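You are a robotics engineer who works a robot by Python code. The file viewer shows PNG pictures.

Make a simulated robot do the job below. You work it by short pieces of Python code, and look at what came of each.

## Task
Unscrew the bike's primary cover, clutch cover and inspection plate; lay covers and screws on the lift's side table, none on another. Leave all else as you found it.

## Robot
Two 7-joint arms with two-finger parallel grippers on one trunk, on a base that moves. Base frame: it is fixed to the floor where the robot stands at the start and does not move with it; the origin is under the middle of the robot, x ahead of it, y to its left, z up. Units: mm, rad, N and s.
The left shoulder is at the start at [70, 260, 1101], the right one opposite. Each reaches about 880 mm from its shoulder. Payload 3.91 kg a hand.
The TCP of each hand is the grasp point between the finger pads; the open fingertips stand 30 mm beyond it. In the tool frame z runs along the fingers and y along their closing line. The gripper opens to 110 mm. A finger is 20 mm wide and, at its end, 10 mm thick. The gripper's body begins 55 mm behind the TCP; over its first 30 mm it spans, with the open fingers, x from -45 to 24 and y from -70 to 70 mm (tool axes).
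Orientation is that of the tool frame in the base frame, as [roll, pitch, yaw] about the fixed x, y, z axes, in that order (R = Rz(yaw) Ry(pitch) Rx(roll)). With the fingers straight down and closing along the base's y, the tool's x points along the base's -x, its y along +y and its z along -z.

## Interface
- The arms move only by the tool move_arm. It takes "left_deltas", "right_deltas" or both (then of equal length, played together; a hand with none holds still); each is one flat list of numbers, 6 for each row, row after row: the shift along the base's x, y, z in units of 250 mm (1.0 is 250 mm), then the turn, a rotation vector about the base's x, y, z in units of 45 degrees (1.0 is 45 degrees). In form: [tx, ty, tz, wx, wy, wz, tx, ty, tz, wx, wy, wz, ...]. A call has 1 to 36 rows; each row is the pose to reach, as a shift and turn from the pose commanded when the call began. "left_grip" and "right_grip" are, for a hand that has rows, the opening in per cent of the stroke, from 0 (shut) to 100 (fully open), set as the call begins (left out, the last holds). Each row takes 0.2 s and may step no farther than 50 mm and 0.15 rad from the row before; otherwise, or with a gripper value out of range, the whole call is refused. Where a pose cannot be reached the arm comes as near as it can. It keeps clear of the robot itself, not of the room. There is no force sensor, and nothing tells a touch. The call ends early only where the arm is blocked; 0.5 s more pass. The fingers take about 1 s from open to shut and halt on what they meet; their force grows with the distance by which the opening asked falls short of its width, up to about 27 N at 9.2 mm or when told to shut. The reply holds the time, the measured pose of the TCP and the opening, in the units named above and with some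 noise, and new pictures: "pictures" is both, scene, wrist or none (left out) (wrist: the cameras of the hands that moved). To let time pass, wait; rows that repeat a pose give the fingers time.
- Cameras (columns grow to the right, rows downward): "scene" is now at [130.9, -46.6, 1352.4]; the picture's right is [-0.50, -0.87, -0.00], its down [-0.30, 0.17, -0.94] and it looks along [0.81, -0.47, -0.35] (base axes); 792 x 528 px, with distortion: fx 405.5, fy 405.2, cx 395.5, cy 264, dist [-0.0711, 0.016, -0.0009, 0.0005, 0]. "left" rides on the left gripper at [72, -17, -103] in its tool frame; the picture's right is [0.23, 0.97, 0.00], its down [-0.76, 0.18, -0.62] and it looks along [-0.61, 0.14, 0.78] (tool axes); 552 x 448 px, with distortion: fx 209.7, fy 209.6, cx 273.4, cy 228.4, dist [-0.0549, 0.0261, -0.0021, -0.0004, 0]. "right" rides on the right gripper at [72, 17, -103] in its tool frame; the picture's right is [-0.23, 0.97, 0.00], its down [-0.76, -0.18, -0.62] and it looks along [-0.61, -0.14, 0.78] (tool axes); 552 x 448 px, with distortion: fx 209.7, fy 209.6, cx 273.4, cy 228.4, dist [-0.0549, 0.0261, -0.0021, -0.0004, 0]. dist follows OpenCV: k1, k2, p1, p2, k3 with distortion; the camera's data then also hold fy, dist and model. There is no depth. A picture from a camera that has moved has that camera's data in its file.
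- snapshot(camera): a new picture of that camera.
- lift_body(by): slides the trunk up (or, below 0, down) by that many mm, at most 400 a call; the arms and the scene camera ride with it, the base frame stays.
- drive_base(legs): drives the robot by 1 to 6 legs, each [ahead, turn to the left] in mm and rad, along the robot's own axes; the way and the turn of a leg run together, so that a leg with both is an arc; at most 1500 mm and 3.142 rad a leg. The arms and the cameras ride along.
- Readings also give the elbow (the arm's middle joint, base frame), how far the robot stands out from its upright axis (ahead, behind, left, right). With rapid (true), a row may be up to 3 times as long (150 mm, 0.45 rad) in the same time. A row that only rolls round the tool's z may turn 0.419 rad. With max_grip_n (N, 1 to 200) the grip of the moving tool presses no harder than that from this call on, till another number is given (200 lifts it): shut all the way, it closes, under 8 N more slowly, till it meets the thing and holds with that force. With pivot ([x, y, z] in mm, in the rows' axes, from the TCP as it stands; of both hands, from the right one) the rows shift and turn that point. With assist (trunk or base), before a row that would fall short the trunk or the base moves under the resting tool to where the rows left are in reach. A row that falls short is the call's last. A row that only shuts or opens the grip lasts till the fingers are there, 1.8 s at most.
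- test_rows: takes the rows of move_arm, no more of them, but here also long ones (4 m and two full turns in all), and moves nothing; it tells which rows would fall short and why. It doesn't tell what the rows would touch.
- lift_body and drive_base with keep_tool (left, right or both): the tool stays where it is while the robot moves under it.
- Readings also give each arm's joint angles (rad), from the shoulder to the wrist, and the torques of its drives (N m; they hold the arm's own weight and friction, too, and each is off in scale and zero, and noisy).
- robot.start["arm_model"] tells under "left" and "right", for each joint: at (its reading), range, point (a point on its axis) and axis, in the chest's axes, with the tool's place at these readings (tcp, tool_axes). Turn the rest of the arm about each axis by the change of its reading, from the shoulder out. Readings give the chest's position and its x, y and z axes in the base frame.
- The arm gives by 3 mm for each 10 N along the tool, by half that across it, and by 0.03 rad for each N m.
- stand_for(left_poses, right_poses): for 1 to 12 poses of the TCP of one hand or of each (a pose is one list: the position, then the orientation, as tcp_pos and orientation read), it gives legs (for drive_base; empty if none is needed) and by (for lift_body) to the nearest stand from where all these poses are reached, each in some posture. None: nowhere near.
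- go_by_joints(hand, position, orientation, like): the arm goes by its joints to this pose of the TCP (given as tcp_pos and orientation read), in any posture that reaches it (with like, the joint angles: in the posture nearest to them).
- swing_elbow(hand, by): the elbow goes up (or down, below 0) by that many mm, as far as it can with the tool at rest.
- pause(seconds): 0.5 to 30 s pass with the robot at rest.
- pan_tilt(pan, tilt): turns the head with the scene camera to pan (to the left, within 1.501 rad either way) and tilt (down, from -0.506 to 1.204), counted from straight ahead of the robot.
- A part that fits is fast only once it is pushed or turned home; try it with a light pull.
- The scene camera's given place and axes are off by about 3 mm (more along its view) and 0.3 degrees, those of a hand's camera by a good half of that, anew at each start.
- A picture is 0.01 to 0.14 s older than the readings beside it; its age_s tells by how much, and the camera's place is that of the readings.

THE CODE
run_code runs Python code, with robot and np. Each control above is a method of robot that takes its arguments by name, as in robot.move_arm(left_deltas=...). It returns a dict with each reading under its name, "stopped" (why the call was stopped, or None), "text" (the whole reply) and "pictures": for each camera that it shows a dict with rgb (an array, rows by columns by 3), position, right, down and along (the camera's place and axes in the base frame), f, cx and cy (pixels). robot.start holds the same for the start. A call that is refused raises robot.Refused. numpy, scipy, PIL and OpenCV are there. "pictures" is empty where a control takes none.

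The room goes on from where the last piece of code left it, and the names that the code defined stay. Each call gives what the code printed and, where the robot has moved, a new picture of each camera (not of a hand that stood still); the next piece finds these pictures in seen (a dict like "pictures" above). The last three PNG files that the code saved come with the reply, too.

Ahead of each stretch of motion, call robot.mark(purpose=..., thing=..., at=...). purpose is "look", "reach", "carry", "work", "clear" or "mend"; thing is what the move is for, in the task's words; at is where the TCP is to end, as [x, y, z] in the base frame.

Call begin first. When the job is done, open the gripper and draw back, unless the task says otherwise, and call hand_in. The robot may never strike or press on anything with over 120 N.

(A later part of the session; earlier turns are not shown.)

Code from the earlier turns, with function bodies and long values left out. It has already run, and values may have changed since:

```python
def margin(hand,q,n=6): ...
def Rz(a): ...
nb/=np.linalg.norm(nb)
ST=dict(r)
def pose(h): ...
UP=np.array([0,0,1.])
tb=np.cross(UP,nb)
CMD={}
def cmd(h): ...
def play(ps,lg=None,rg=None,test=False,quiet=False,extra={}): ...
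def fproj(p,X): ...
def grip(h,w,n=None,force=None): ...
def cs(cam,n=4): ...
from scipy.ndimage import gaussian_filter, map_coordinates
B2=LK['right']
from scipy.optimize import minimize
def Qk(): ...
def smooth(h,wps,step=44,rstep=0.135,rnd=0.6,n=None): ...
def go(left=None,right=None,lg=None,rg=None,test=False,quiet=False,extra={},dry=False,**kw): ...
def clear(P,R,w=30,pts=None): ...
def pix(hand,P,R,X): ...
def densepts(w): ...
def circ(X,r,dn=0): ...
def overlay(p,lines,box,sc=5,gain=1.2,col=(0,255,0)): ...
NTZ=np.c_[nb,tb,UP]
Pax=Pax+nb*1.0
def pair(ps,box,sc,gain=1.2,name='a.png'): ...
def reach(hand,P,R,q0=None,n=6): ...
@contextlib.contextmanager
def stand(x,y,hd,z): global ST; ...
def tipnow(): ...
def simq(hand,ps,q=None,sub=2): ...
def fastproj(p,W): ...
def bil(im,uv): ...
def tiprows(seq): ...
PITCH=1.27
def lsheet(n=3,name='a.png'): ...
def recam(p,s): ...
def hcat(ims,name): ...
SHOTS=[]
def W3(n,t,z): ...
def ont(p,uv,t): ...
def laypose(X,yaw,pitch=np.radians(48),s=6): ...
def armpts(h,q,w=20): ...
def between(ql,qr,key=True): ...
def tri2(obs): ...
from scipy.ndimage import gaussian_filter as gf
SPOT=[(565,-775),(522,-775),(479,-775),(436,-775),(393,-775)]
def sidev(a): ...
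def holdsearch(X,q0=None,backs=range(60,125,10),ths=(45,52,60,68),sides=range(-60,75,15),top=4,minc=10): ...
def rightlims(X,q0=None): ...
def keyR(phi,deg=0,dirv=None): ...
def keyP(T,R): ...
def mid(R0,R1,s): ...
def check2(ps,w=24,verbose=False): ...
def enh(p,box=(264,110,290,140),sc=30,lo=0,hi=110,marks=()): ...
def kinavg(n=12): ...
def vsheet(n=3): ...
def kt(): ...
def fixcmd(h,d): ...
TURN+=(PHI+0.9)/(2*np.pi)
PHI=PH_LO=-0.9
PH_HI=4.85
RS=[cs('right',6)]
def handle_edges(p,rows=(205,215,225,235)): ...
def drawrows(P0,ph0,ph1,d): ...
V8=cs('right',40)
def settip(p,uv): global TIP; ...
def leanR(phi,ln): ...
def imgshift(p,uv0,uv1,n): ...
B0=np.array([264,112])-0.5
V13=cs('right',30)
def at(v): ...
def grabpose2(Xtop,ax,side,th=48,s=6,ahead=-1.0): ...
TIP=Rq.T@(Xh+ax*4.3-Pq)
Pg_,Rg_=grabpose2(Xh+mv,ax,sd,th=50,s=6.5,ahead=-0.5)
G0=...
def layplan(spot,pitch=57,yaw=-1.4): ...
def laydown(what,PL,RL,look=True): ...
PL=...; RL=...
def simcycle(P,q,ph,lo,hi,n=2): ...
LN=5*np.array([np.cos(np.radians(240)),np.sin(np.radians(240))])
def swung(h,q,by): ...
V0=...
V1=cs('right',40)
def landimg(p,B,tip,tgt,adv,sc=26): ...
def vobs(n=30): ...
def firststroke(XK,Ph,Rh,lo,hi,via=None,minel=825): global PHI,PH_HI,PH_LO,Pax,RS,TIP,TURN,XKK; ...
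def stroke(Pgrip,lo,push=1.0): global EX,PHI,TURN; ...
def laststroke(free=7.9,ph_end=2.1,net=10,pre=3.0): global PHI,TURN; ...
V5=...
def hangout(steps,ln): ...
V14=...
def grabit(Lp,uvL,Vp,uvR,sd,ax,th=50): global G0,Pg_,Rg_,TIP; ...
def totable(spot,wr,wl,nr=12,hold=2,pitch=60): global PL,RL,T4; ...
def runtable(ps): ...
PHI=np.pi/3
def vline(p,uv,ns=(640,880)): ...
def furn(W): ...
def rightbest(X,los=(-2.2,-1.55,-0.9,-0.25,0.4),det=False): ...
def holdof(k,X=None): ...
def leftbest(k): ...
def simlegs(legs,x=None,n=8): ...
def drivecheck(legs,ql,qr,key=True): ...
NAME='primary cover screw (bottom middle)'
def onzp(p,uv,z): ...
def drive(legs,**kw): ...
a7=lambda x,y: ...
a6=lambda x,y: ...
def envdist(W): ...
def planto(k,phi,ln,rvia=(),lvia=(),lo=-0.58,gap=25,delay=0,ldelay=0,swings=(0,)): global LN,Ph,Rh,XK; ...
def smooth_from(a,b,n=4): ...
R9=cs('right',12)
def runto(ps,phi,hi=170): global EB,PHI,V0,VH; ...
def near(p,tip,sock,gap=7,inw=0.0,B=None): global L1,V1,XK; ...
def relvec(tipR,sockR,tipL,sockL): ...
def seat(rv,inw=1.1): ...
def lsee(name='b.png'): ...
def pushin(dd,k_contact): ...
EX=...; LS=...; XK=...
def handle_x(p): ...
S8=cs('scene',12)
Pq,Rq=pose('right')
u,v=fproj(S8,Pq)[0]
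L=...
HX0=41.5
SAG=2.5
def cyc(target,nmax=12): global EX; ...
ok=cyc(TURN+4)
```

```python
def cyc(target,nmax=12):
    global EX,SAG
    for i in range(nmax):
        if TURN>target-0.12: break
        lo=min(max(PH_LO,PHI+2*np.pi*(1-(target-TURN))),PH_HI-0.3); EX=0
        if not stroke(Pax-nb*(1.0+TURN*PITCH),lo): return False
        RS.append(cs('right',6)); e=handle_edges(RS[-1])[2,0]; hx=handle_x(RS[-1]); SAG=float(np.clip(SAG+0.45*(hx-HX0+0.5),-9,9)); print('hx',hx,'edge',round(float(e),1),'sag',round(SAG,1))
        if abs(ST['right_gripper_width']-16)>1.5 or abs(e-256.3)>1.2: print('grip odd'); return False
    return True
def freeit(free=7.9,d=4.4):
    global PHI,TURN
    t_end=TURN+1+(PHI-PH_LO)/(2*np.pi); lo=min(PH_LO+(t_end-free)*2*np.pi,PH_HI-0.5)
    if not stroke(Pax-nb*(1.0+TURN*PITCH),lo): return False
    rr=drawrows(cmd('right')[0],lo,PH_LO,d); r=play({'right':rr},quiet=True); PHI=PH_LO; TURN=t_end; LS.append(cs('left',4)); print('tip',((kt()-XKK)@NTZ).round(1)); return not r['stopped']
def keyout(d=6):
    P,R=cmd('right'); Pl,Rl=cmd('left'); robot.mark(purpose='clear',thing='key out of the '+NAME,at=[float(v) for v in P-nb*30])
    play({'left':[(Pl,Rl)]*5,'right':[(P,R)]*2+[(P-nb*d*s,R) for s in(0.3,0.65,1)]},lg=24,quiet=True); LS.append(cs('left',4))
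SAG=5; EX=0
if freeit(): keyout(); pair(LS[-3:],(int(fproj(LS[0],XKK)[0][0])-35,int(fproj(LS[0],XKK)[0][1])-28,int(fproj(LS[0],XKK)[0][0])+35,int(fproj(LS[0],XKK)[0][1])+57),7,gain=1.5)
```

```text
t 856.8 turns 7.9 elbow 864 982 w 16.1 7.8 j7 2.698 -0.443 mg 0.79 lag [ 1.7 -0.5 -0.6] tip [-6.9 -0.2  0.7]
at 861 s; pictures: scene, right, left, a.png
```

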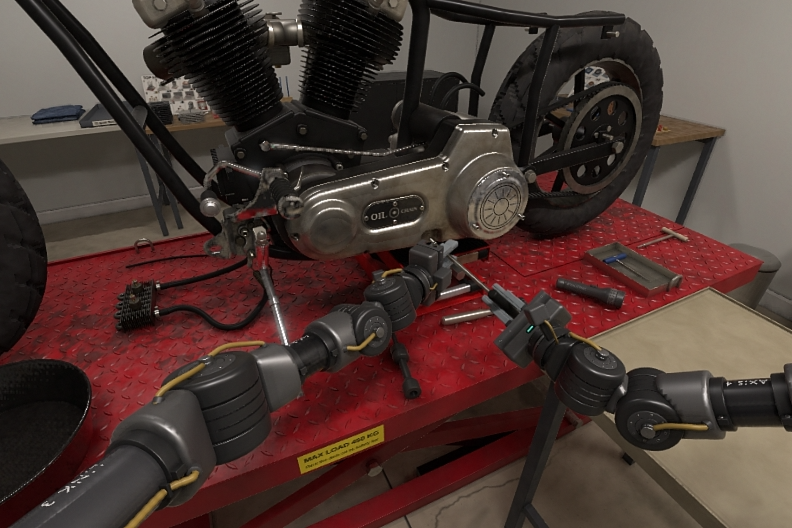

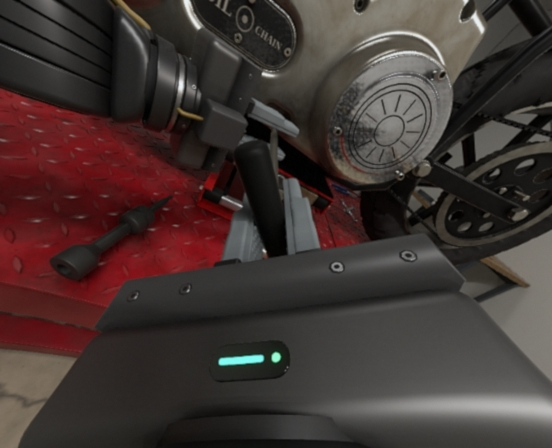

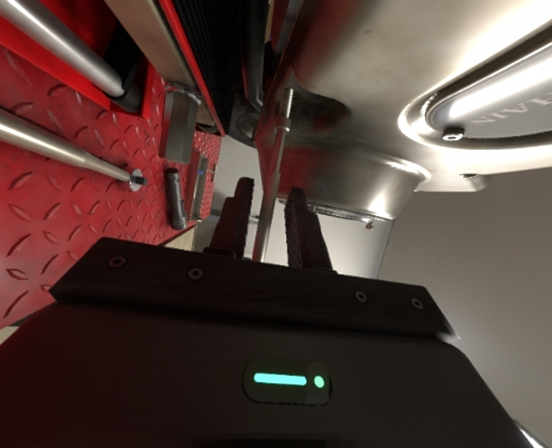

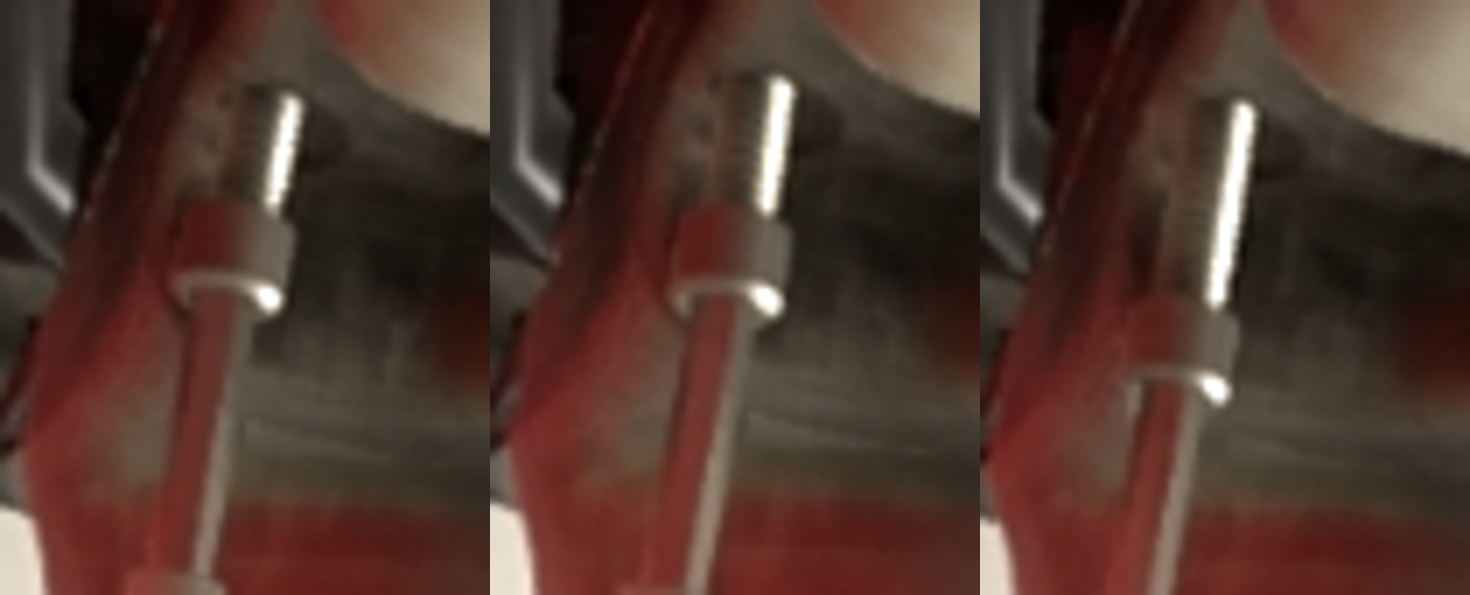

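```python
def strip(back=4,down=3.5,pull=8):
    T=tipnow(); st=[((back*0.7,0,-down*0.3),0.5),((back,0,-down),1),((back-1.5,0,-down),1),((back-4.5,0,-down-0.3),1),((back-pull,0,-down-0.3),1)]
    play({'right':[keyP(T+NTZ@np.array(v,float),leanR(PHI,(0,-2*s))) for v,s in st]},quiet=True); LS.append(cs('left',4))
def lpair(n=3): u,v=fproj(LS[0],XKK)[0]; pair(LS[-n:],(int(u)-35,int(v)-28,int(u)+35,int(v)+67),7,gain=1.5)
strip(); lpair()
```

```text
at 863 s; pictures: scene, right, a.png
```

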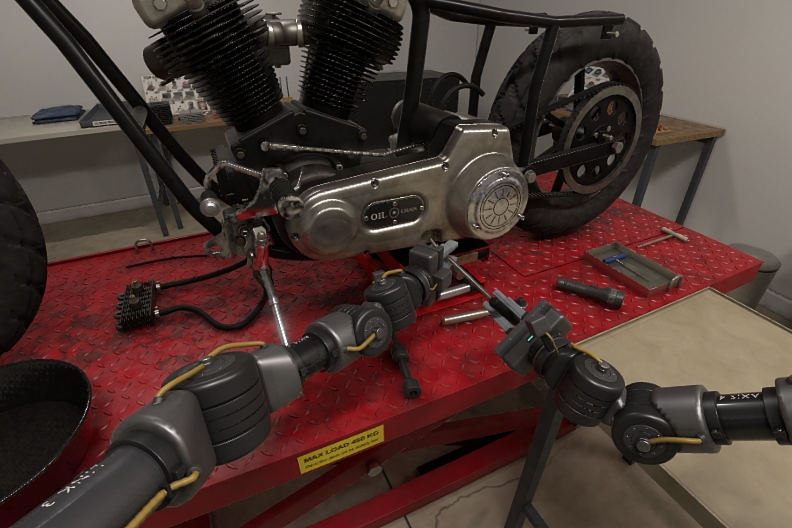

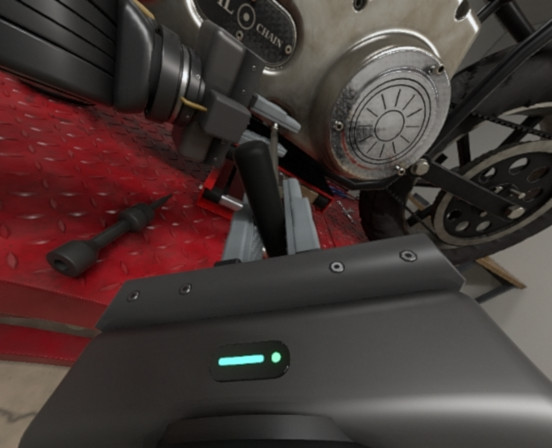

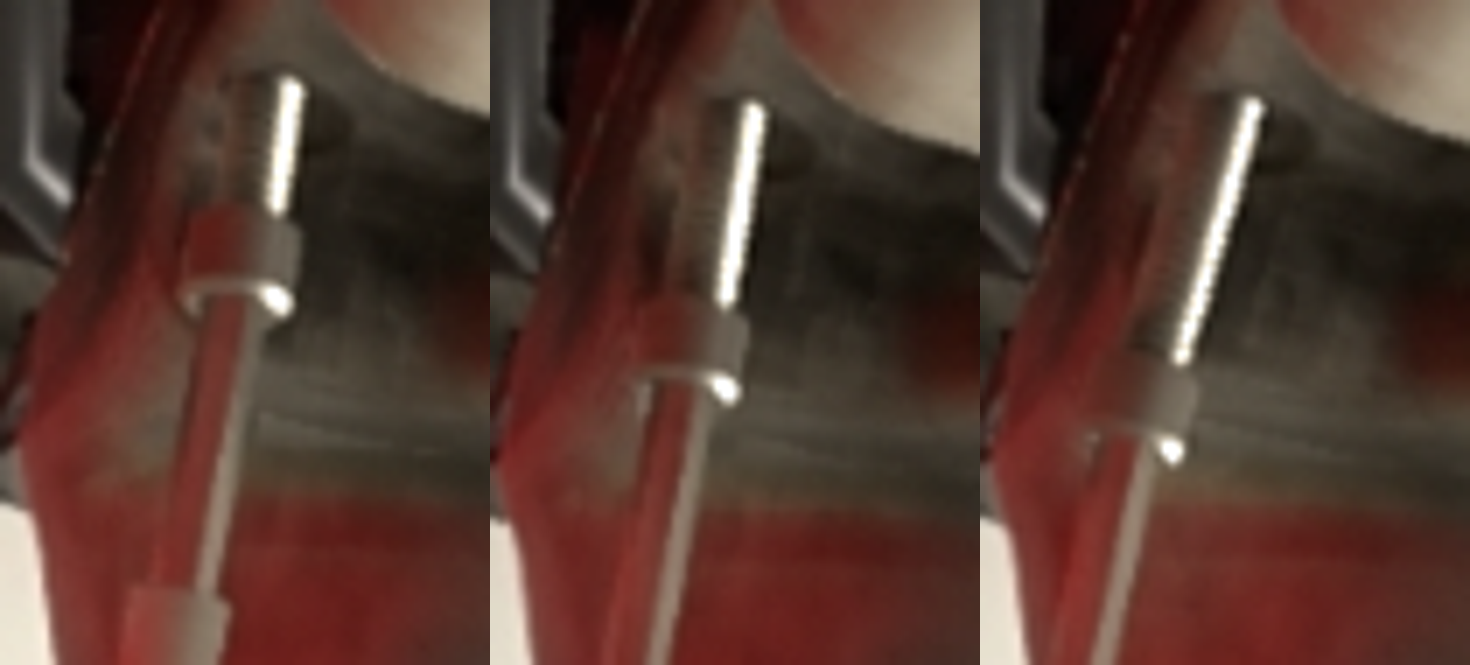

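```python
u,v=fproj(LS[0],XKK)[0]; bx=np.array([int(u)-35,int(v)-28])-0.5
tk=kt()@tb*0.5+XKK@tb*0.5; Wm=ont(LS[-1],bx+np.array([[153,450],[172,372],[252,105]])/7,tk); print((Wm@NTZ).round(1),(kt()@NTZ).round(1))
def grabat(Xh,ax,sd,th=50,minenv=-3):
    global TIP,Pg_,Rg_,G0
    ax=ax/np.linalg.norm(ax); Pq,Rq=pose('right'); TIP=Rq.T@(Xh+ax*4.3-Pq); Pg_,Rg_=grabpose2(Xh,ax,sd,th=th,s=6.5,ahead=-0.5)
    ps=go(left=[(Pg_-nb*10-Rg_[:,2]*2,Rg_),(Pg_,Rg_)],n=6,dry=True); c=check2(ps); print('corner n',((Pg_+Rg_@[10,0,30])@nb).round(1))
    if c[1]>2 and c[2]>minenv and c[5]>0.05:
        robot.mark(purpose='reach',thing=NAME+' on the key',at=[float(v) for v in Pg_])
        play(ps,quiet=True); G0=cs('left',5); overlay(G0,[],(210,120,330,240),7,gain=1.3).save('a.png'); return True
    print('NOT MOVED'); return False
grabat(Wm[0],nb+UP*0.08,tb)
```

```text
[[ 806.5 -582.3  923. ]
 [ 813.2 -582.3  923.3]
 [ 836.  -582.3  925.6]] [ 811.6 -581.9  921.8]
rows 6 {'arms': 64.0, 'key-hand': 3.0, 'left-env': 0.0, 'forearm': 82.0, 'tip-env': 5.0, 'mgL': 0.26, 'mgR': 0.41, 'elbowR': 1040.0} qL [ 1.18 -0.14 -1.37  0.48  0.35 -0.11 -0.46] qR [ 1.42  0.63 -2.15  1.71  0.81 -0.53 -2.59]
corner n 817.8
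at 864 s; pictures: scene, left, a.png
```

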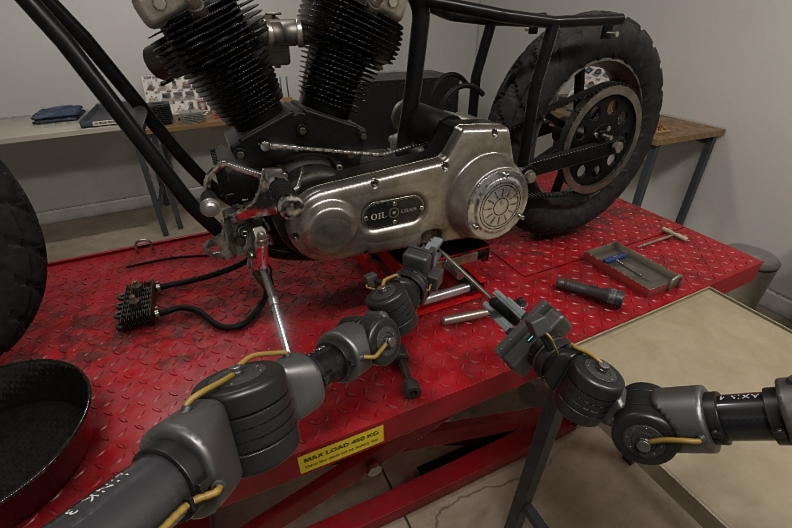

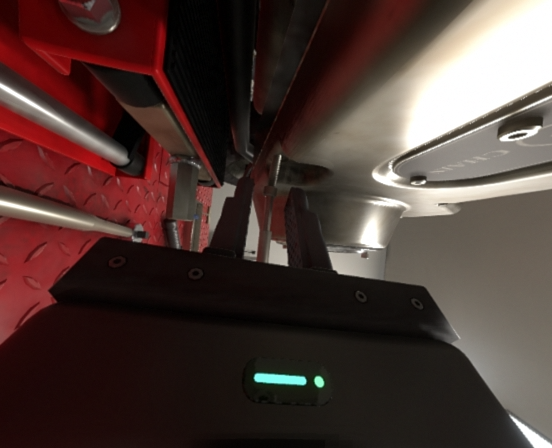

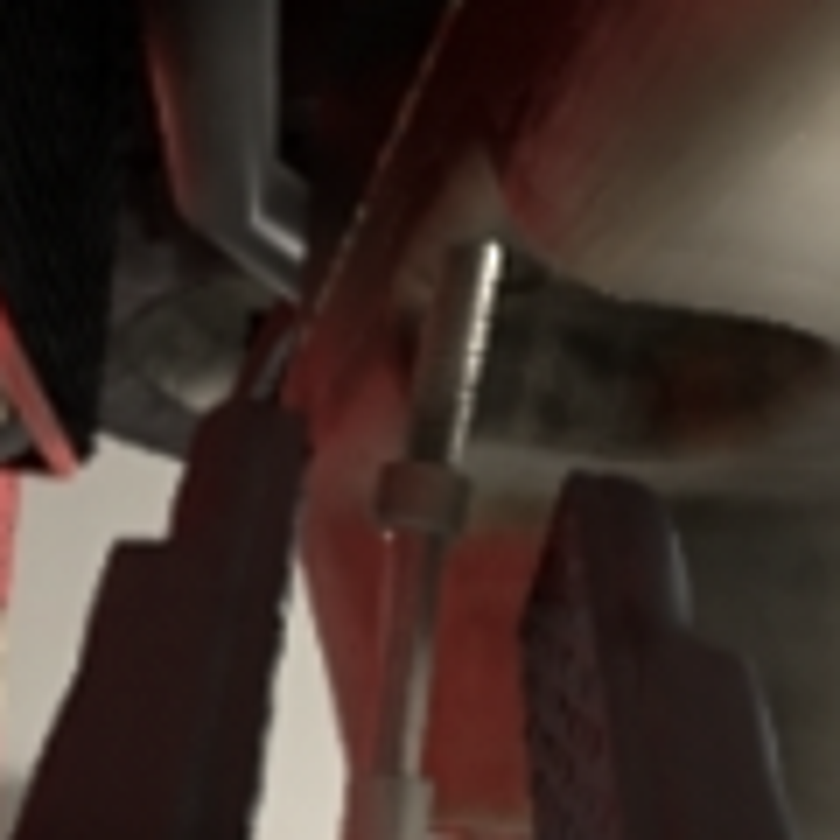

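```python
grip('left',0,force=200); SPOT.append((352,-775)); SPOT[4]=(394,-775)
bx_,by_,hd_=ST['robot x, y, heading']
for dh in(-0.45,-0.6,-0.75):
    with stand(bx_,by_,hd_+dh,1102):
        o=[]
        for sp in SPOT[3:]:
            best=-9
            for yaw in(-1.4,-1.2):
                P,R=layplan(sp,pitch=60,yaw=yaw); q=reach('left',P,R,np.array([1.53,-0.22,-2.14,0.9,-0.52,0.15,-1.25]))
                o.append(None if q is None else (round(float(margin('left',q,7)),2),round(float(q[3]),2)))
        print(dh,o)
```

```text
left t 865.0 pos [ 843.8 -483.5  919.7] err [ 1.8  1.4 -2.1] rot err [-0.003  0.    -0.009] w 8.6 q [ 1.18 -0.13 -1.36  0.48  0.35 -0.1  -0.46]
-0.45 [(0.03, 0.3), None, (0.03, 0.45), None, None, (0.0, 0.36)]
-0.6 [(0.41, 0.87), (0.36, 0.83), (0.36, 0.91), (0.3, 0.86), (0.3, 0.93), (0.24, 0.87)]
-0.75 [(0.49, 1.16), (0.54, 1.13), (0.51, 1.19), (0.56, 1.15), (0.54, 1.2), (0.49, 1.15)]
at 865 s; pictures: scene, left
```

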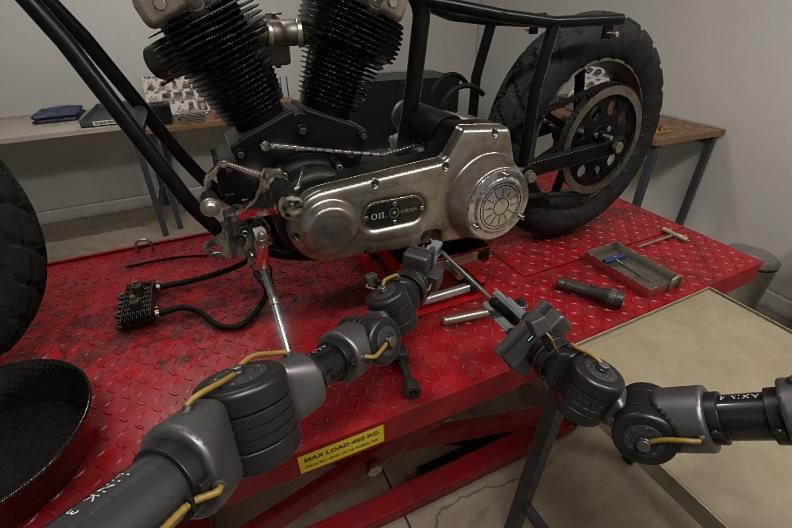

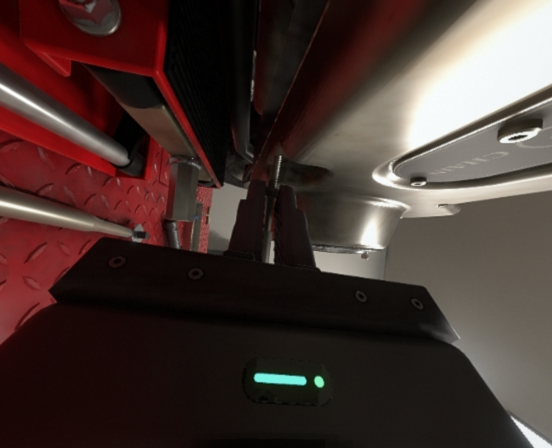

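```python
DH=-0.65
def unturn(P,R,dh):
    b=np.array([*ST['robot x, y, heading'][:2],0]); return b+Rz(-dh)@(P-b),Rz(-dh)@R
def plan_carry(spot,park,lvia=(),rvia=(),pull=38,rin=75,zc=900,hold=2):
    global PL,RL,PC,RC
    PL,RL=layplan(spot,pitch=60); b=np.array([*ST['robot x, y, heading'][:2],0]); e=(PL-b)*[1,1,0]; e/=np.linalg.norm(e)
    Pa=PL-e*rin; Pa[2]=zc; PC,RC=unturn(Pa,RL,DH)
    Pr,Rr=cmd('right'); Pl,Rl=cmd('left'); ka=Rr@Qk()[:,2]
    pl=[(Pl,Rl)]*hold+([(Pl-nb*pull*s,Rl) for s in(0.1,0.35,0.7)] if pull else []); CMD['left']=pl[-1]
    pl+=smooth('left',[(Pl-nb*(pull+25)+tb*8,Rl)]+[(p,mid(Rl,RC,s)) for p,s in lvia]+[(PC,RC)],rnd=1.0); CMD['left']=(Pl,Rl)
    rr=[(Pr-ka*d,Rr) for d in(5,18,38,62)]; CMD['right']=rr[-1]; rr+=smooth('right',[(Pr-ka*85-tb*6,Rr)]+list(rvia)+[park],rnd=0.6); CMD['right']=(Pr,Rr)
    N=max(len(pl),len(rr)); rr+=[rr[-1]]*(N-len(rr)); pl+=[pl[-1]]*(N-len(pl)); ps={'left':pl,'right':rr}
    check2(ps,w=10); c=check2({h:v[4:] for h,v in ps.items()},w=10) if False else None
    Ql,Qr=simq('left',pl),simq('right',rr); print('late env',min(clear(P,R,pts=densepts(10)) for P,R in pl[5:]),'late key',min(between(a,b)[1] for a,b in zip(Ql[4:],Qr[4:])))
    drivecheck([[0,DH]],Ql[-1],Qr[-1]); return ps
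park=keyP(W3(700,-590,1090),leanR(np.pi/3,(-5,0)))
ps=plan_carry(SPOT[3],park)
```

```text
rows 21 {'arms': 82.0, 'key-hand': -0.0, 'left-env': 1.0, 'forearm': 62.0, 'tip-env': 9.0, 'mgL': 0.26, 'mgR': 0.25, 'elbowR': 1033.0} qL [ 1.7   0.27 -1.7   1.48 -1.14 -0.26 -0.74] qR [ 1.87  1.07 -2.06  2.17  0.28 -0.49 -0.54]
late env (44.4, 'bulge') late key 13
end n,t [  52. -129.] hd -1.04 arm clearance 66.0 base centre to furniture 548.0
at 865 s; pictures: none, as the robot has not moved
```

```python
def run_carry(ps,back=True):
    if 'short' in play(ps,test=True)['text']: return False
    robot.mark(purpose='carry',thing=NAME+' to the side table',at=[float(v) for v in PL])
    if play(ps,quiet=True)['stopped'] or drive([[0,DH]])['stopped']: return False
    Pa,Ra=cmd('left'); pl=smooth('left',[(PL+UP*60+tb*10,RL),(PL+UP*7,RL)],rnd=1.0)+[(PL+UP*2,RL),(PL,RL)]
    err=pose('left')[0]-Pa; pl=[(P-UP*np.clip(err[2],-2,2)*0.5,R) for P,R in pl]
    if 'short' in play({'left':pl},test=True)['text'] or play({'left':pl},quiet=True)['stopped']: return False
    print('corner z',(pose('left')[0]+pose('left')[1]@[-10,0,30])[2].round(1),'w',ST['left_gripper_width'])
    robot.mark(purpose='clear',thing=NAME,at=[float(v) for v in Pa]); P0=pl[-1][0]
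    up=[(P0,RL)]*3+[(P0+UP*6,RL),(P0+UP*24,RL)]; CMD['left']=up[-1]; up+=smooth('left',[(Pa,Ra)]); CMD['left']=pl[-1]
    play({'left':up},lg=22,quiet=True); overlay(cs('left',4),[],(120,40,450,280),3,gain=1.2).save('a.png')
    if back:
        robot.mark(purpose='reach',thing='next primary cover screw',at=[float(v) for v in PC]); return not drive([[0,HD0-ST['robot x, y, heading'][2]]])['stopped']
    return True
HD0=-0.39; ok=run_carry(ps); PHI=np.pi/3
R9=cs('right',12); enh(R9,box=(264,112,290,144),sc=26,hi=200,marks=[(circ(kt(),2.7),(255,0,0))]).save('b.png')
NAME='primary cover screw (bottom front)'; ps,c=planto('botfront',np.pi/3,(-5,0),lvia=[(W3(670,-300,930),0.6)],delay=4,swings=(0,-60,-120))
```

```text
every row is in reach
base [  52. -124.] -1.041
left t 872.4 pos [ 466.8 -654.5  900.5] err [ 6.1 -1.9  0.5] rot err [0.006 0.006 0.009] w 8.5 q [ 1.72  0.27 -1.73  1.48 -1.12 -0.23 -0.74]
right t 872.4 pos [ 176.4 -755.9 1091. ] err [ 1.9 -4.2  1. ] rot err [-0.     0.003 -0.   ] w 16.1 q [ 1.8   1.08 -1.96  2.18  0.22 -0.5  -0.55]
every row is in reach
corner z 721.1 w 8.5
base [  50. -127.] -0.386
left t 879.7 pos [ 705.1 -303.5  900.5] err [ 2.3 -0.7  0.5] rot err [-0.002  0.007  0.003] w 21.5 q [ 1.71  0.27 -1.72  1.48 -1.12 -0.24 -0.74]
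right t 879.7 pos [ 535.7 -558.1 1090. ] err [-0.5 -2.3 -0. ] rot err [-0.006  0.001 -0.006] w 16.1 q [ 1.79  1.08 -1.96  2.18  0.23 -0.5  -0.56]
rows 13 {'arms': 87.0, 'key-hand': 22.0, 'left-env': 30.0, 'forearm': 68.0, 'tip-env': 9.0, 'mgL': 0.38, 'mgR': 0.31, 'elbowR': 997.0} qL [ 1.19  0.58 -1.35  1.66 -0.06 -0.53 -0.37] qR [ 1.3   0.52 -1.92  1.91  0.74 -0.71 -1.04]
 swing 0 path mg 0.31 {'elbow': array([ 168., -544.,  805.]), 'mg': 0.24, 'j7': (np.float64(-2.46), np.float64(2.45))}
 swing -60 path mg 0.31 {'elbow': array([ 163., -450.,  771.]), 'mg': 0.36, 'j7': (np.float64(-2.7), np.float64(2.22))}
 swing -120 path mg 0.31 {'elbow': array([ 167., -406.,  769.]), 'mg': 0.03, 'j7': (np.float64(-2.92), np.float64(1.93))}
at 880 s; pictures: scene, right, left, a.png, b.png
```

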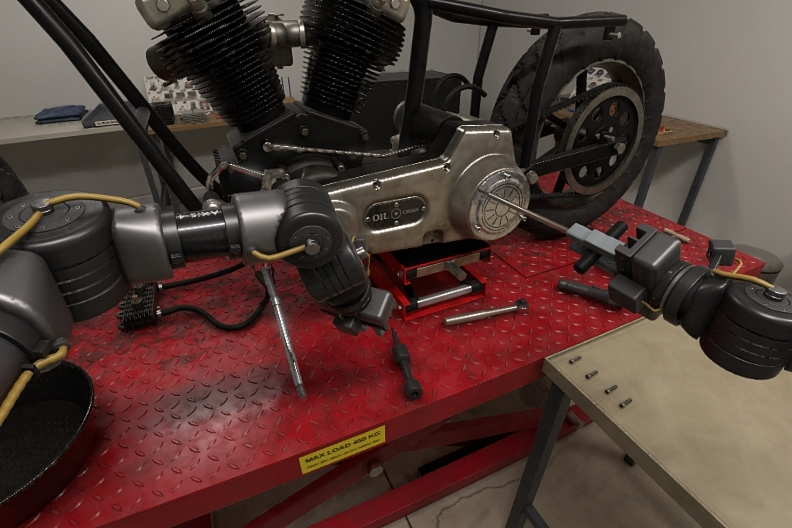

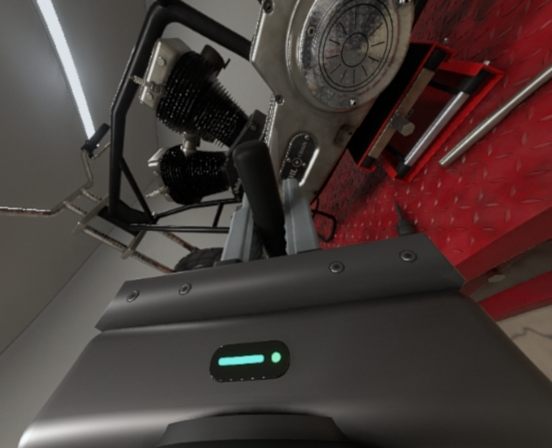

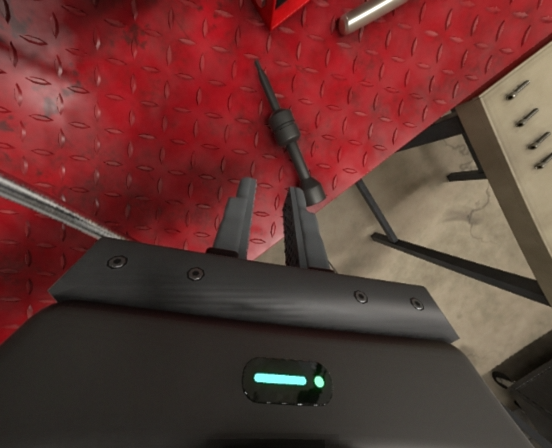

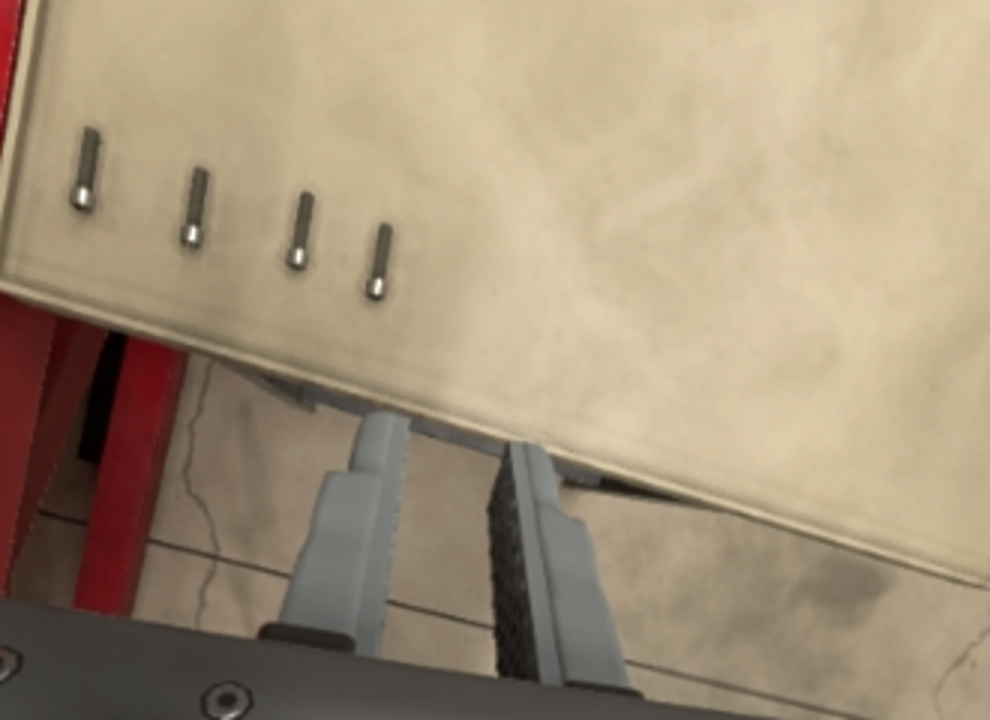

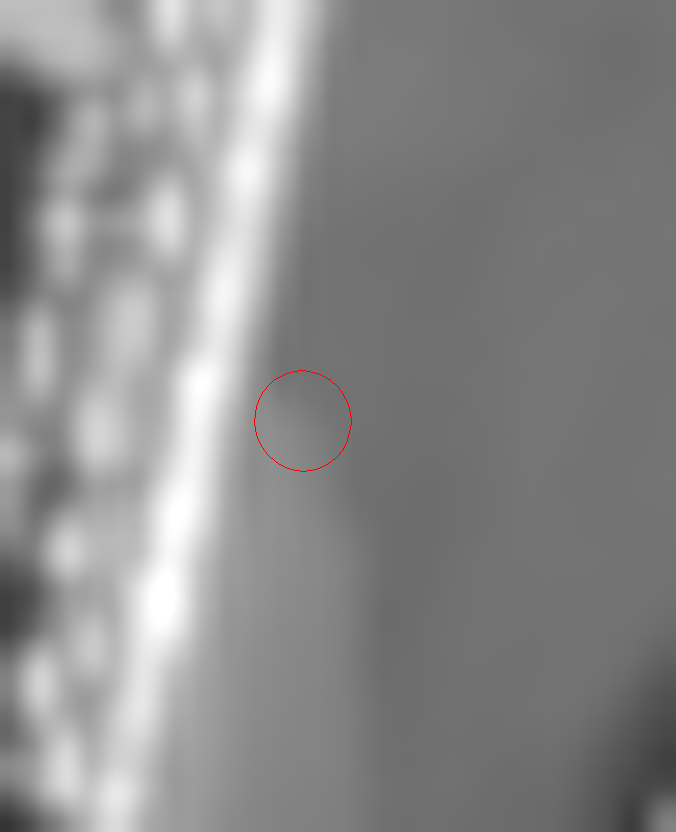

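```python
settip(R9,B0+np.array([285,440])/26); ps,c=planto('botfront',np.pi/3,(-5,0),lvia=[(W3(670,-300,930),0.6)],delay=4); runto(ps,np.pi/3,hi=150)
L1=cs('left',8); u,v=fproj(L1,XK)[0]; overlay(L1,[circ(XK,4.75)],(int(u)-30,int(v)-25,int(u)+30,int(v)+65),9,gain=1.6).save('b.png')
```

```text
rows 13 {'arms': 88.0, 'key-hand': 22.0, 'left-env': 30.0, 'forearm': 68.0, 'tip-env': 9.0, 'mgL': 0.38, 'mgR': 0.31, 'elbowR': 997.0} qL [ 1.19  0.58 -1.35  1.66 -0.06 -0.53 -0.37] qR [ 1.3   0.52 -1.92  1.92  0.75 -0.72 -1.05]
 swing 0 path mg 0.31 {'elbow': array([ 168., -543.,  805.]), 'mg': 0.24, 'j7': (np.float64(-2.46), np.float64(2.45))}
every row is in reach
kin [-26.3  -1.6  -0.9] cmd [-25.   0.   0.]
at 883 s; pictures: scene, right, left, a.png, b.png
```

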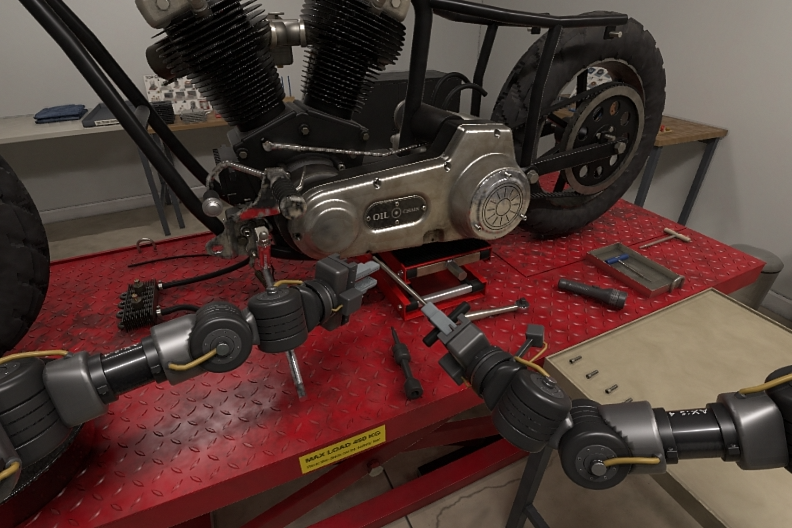

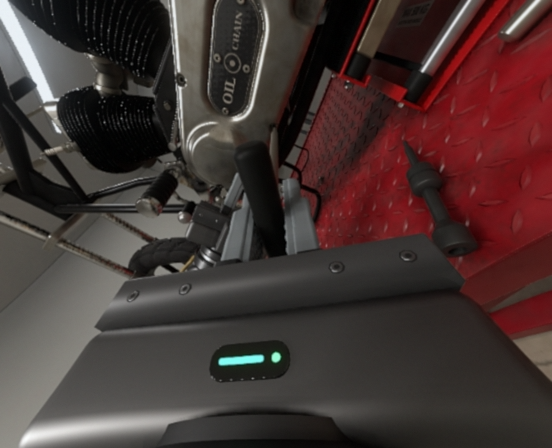

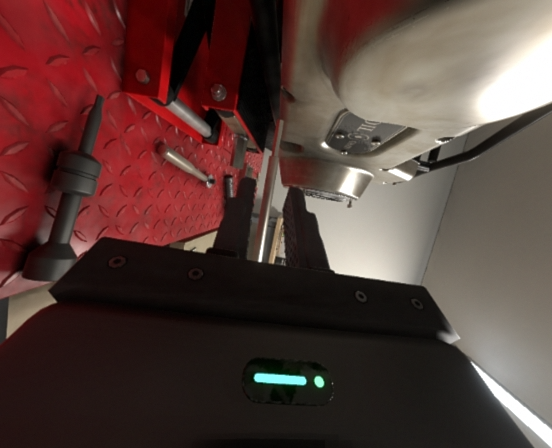

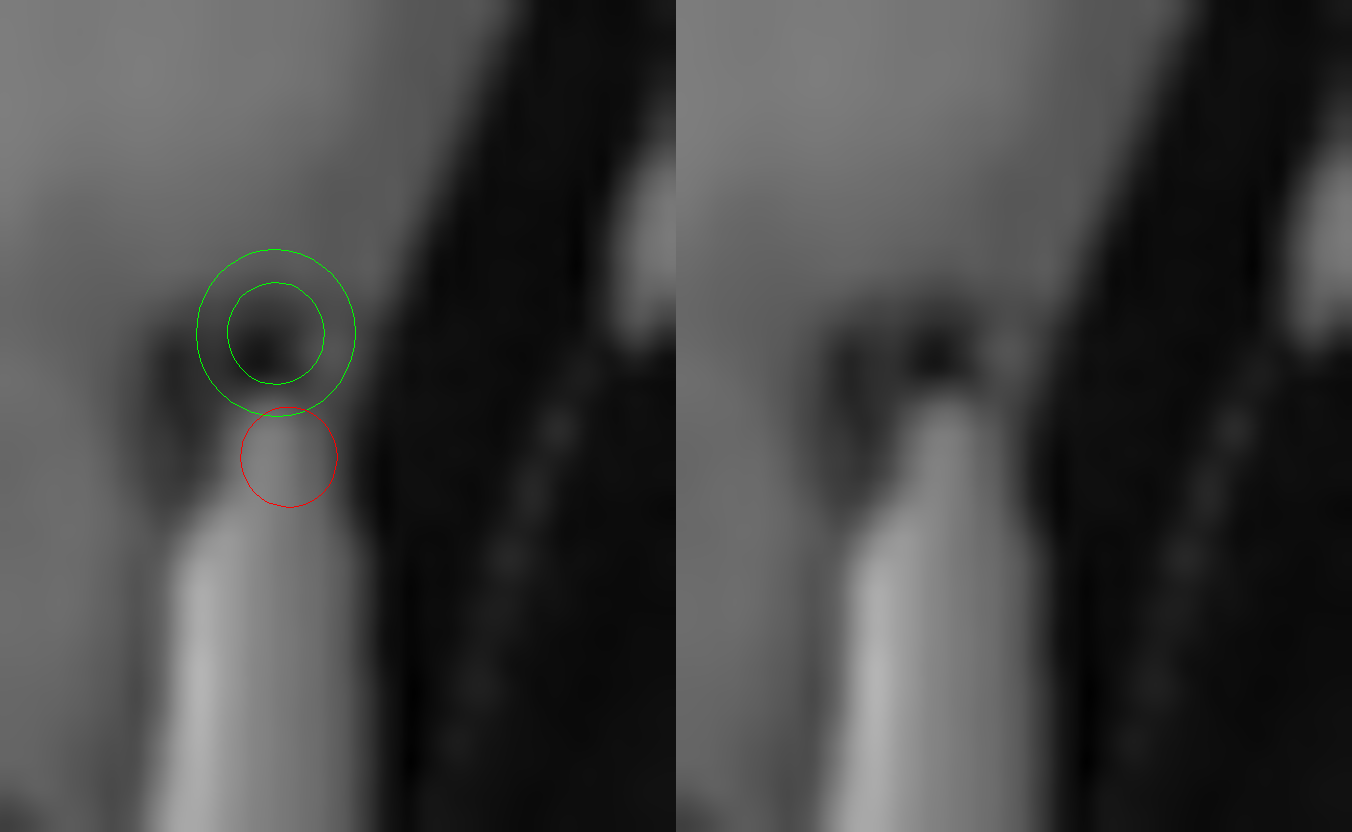

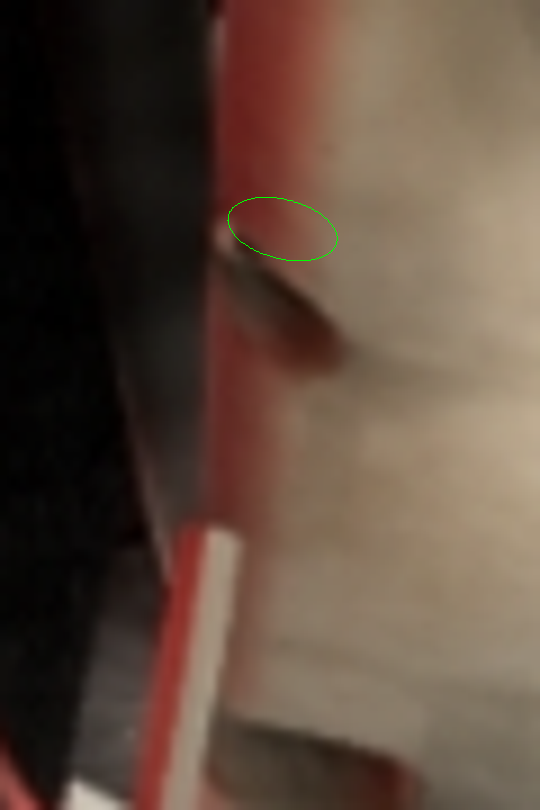

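```python
near(V0,(277,447),(263,348),gap=9,inw=0.8)
```

```text
XK [ 831.5 -432.6  937.7] kin [-8.3 -0.8  0.2] cmd [-7.7  2.4  0.8]
at 884 s; pictures: scene, right, a.png
```

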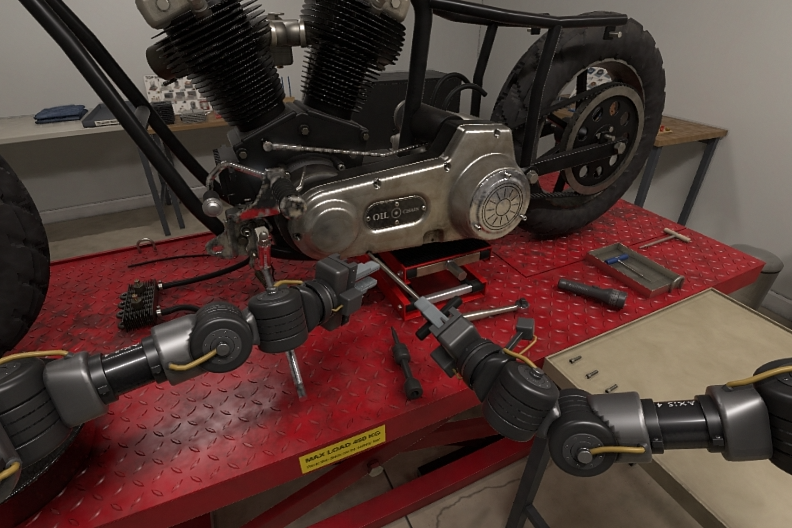

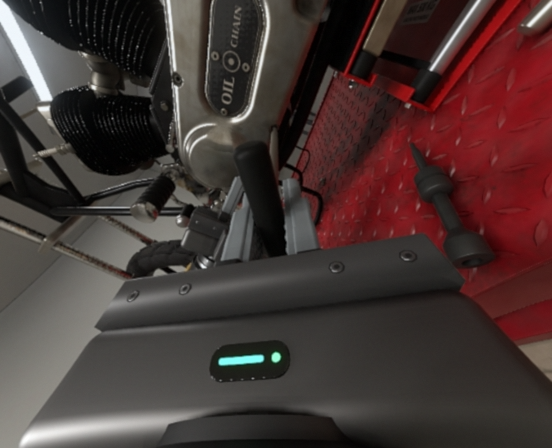

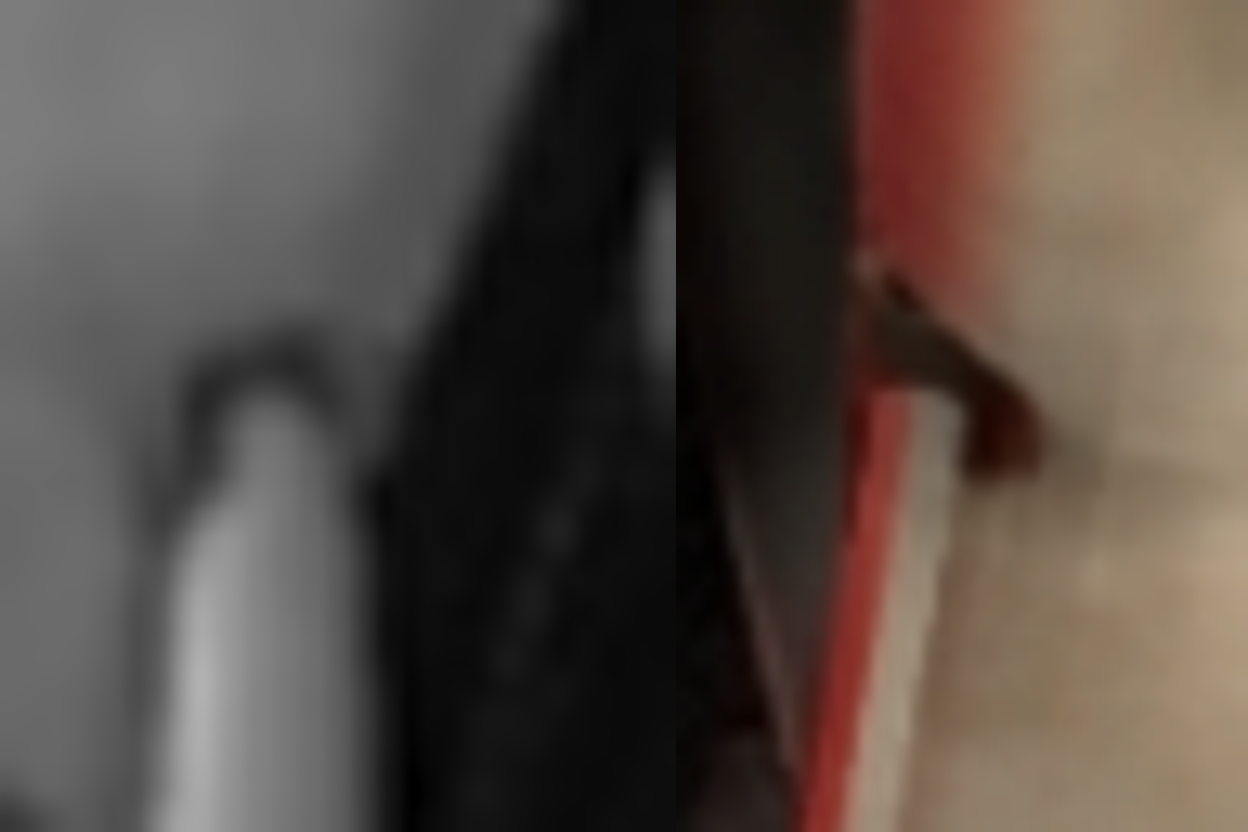

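```python
def sockpix(p,ref,X,n=826,half=26):
    g_=np.arange(-half,half+.01,0.7); A,B=np.meshgrid(g_,g_); W=X+(n-X@nb)*nb+A[...,None]*tb+B[...,None]*UP
    def msk(q): uv=fastproj(q,W); return ~((uv[...,1]>121)&(np.abs(uv[...,0]-275)<8.5))&~((uv[...,1]>136)&(uv[...,0]>228)&(uv[...,0]<282))
    m=msk(p)&msk(ref); f=lambda q:np.sqrt(gaussian_filter(q['rgb'].astype(np.float32).mean(2),0.7)); a=bil(f(ref),fastproj(ref,W)); a=a-gf(a,7); im=f(p)
    def c(s): b=bil(im,fastproj(p,W+s[0]*tb+s[1]*UP)); b=b-gf(b,7); return -np.corrcoef(a[m],b[m])[0,1]
    s0=min(([x,y] for x in np.arange(-3,3.1,1) for y in np.arange(-3,3.1,1)),key=c); o=minimize(c,s0,method='Nelder-Mead',options=dict(xatol=0.02,initial_simplex=np.array(s0)+[[0,0],[.5,0],[0,.5]]))
    uv=(fastproj(p,X+o.x[0]*tb+o.x[1]*UP)-B0)*26; print('shift',o.x.round(2),'ncc',round(-o.fun,3),'socket at',uv.round()); return uv
sockpix(V1,V0,XK); sockpix(V1,V0,XK,half=45)
hcat([enh(p,box=(250,100,300,150),sc=14,hi=170) for p in(V0,V1)],'a.png')
```

```text
shift [-2.21  0.36] ncc 0.978 socket at [275. 374.]
shift [-2.02 -0.07] ncc 0.952 socket at [282. 380.]
at 884 s; pictures: a.png
```

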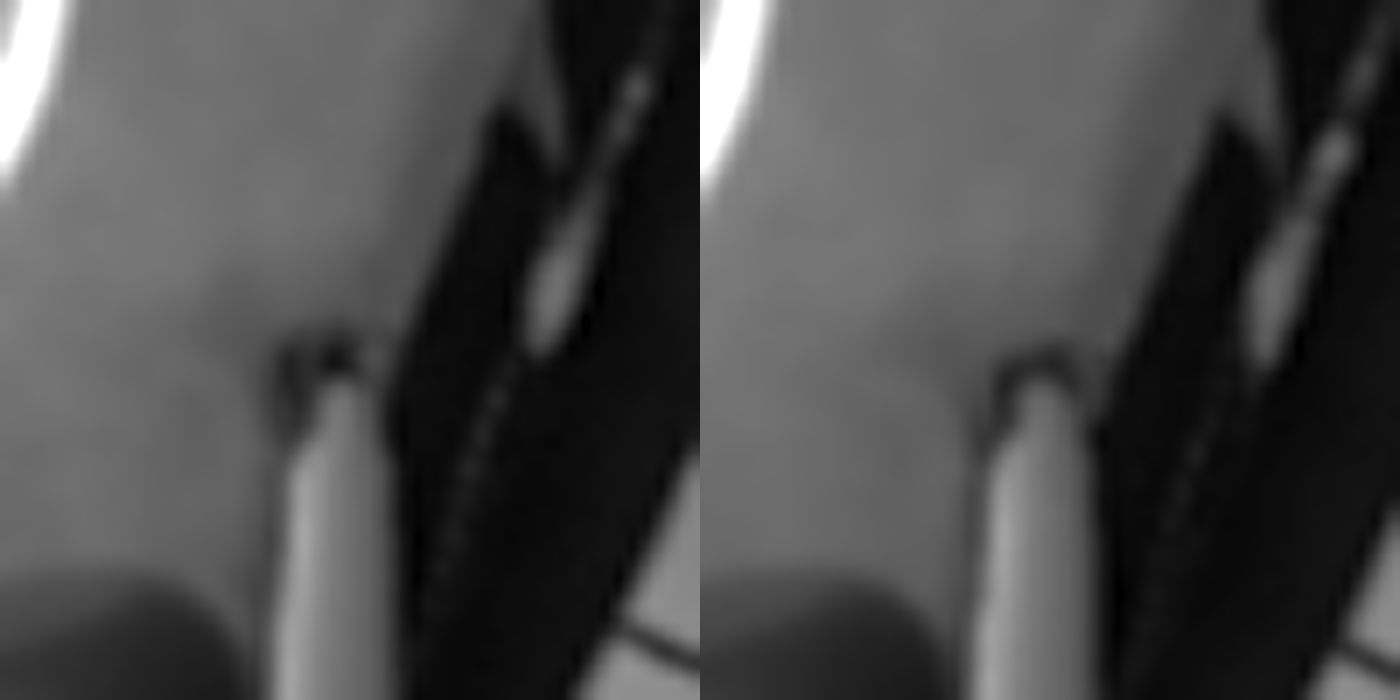

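```python
def dragin(dn=0.9,amp=3.2):
    dd=np.r_[0,LN/np.linalg.norm(LN)]
    tiprows([(dd*amp*0.35+[dn*0.5,0,0],-0.12),(dd*amp*0.7+[dn*0.7,0,0],-0.2),(dd*amp*0.9+[dn*0.85,0,0],-0.06),(dd*amp+[dn,0,0],0.06),(dd*amp+[dn+1.3,0,0],0)]); return vobs()[1]
LH=[]; landimg(V1,B0,(277,445),(282,401),8.0); p,k0=vobs(); k=dragin(); vsheet(); lsee()
```

```text
kin [-0.1 -0.6  0.4] cmd [0.3 2.2 0.3]
kin [-0.8 -2.2 -0.2] cmd [ 2.5 -1.   0.3]
at 886 s; pictures: scene, right, a.png, b.png
```

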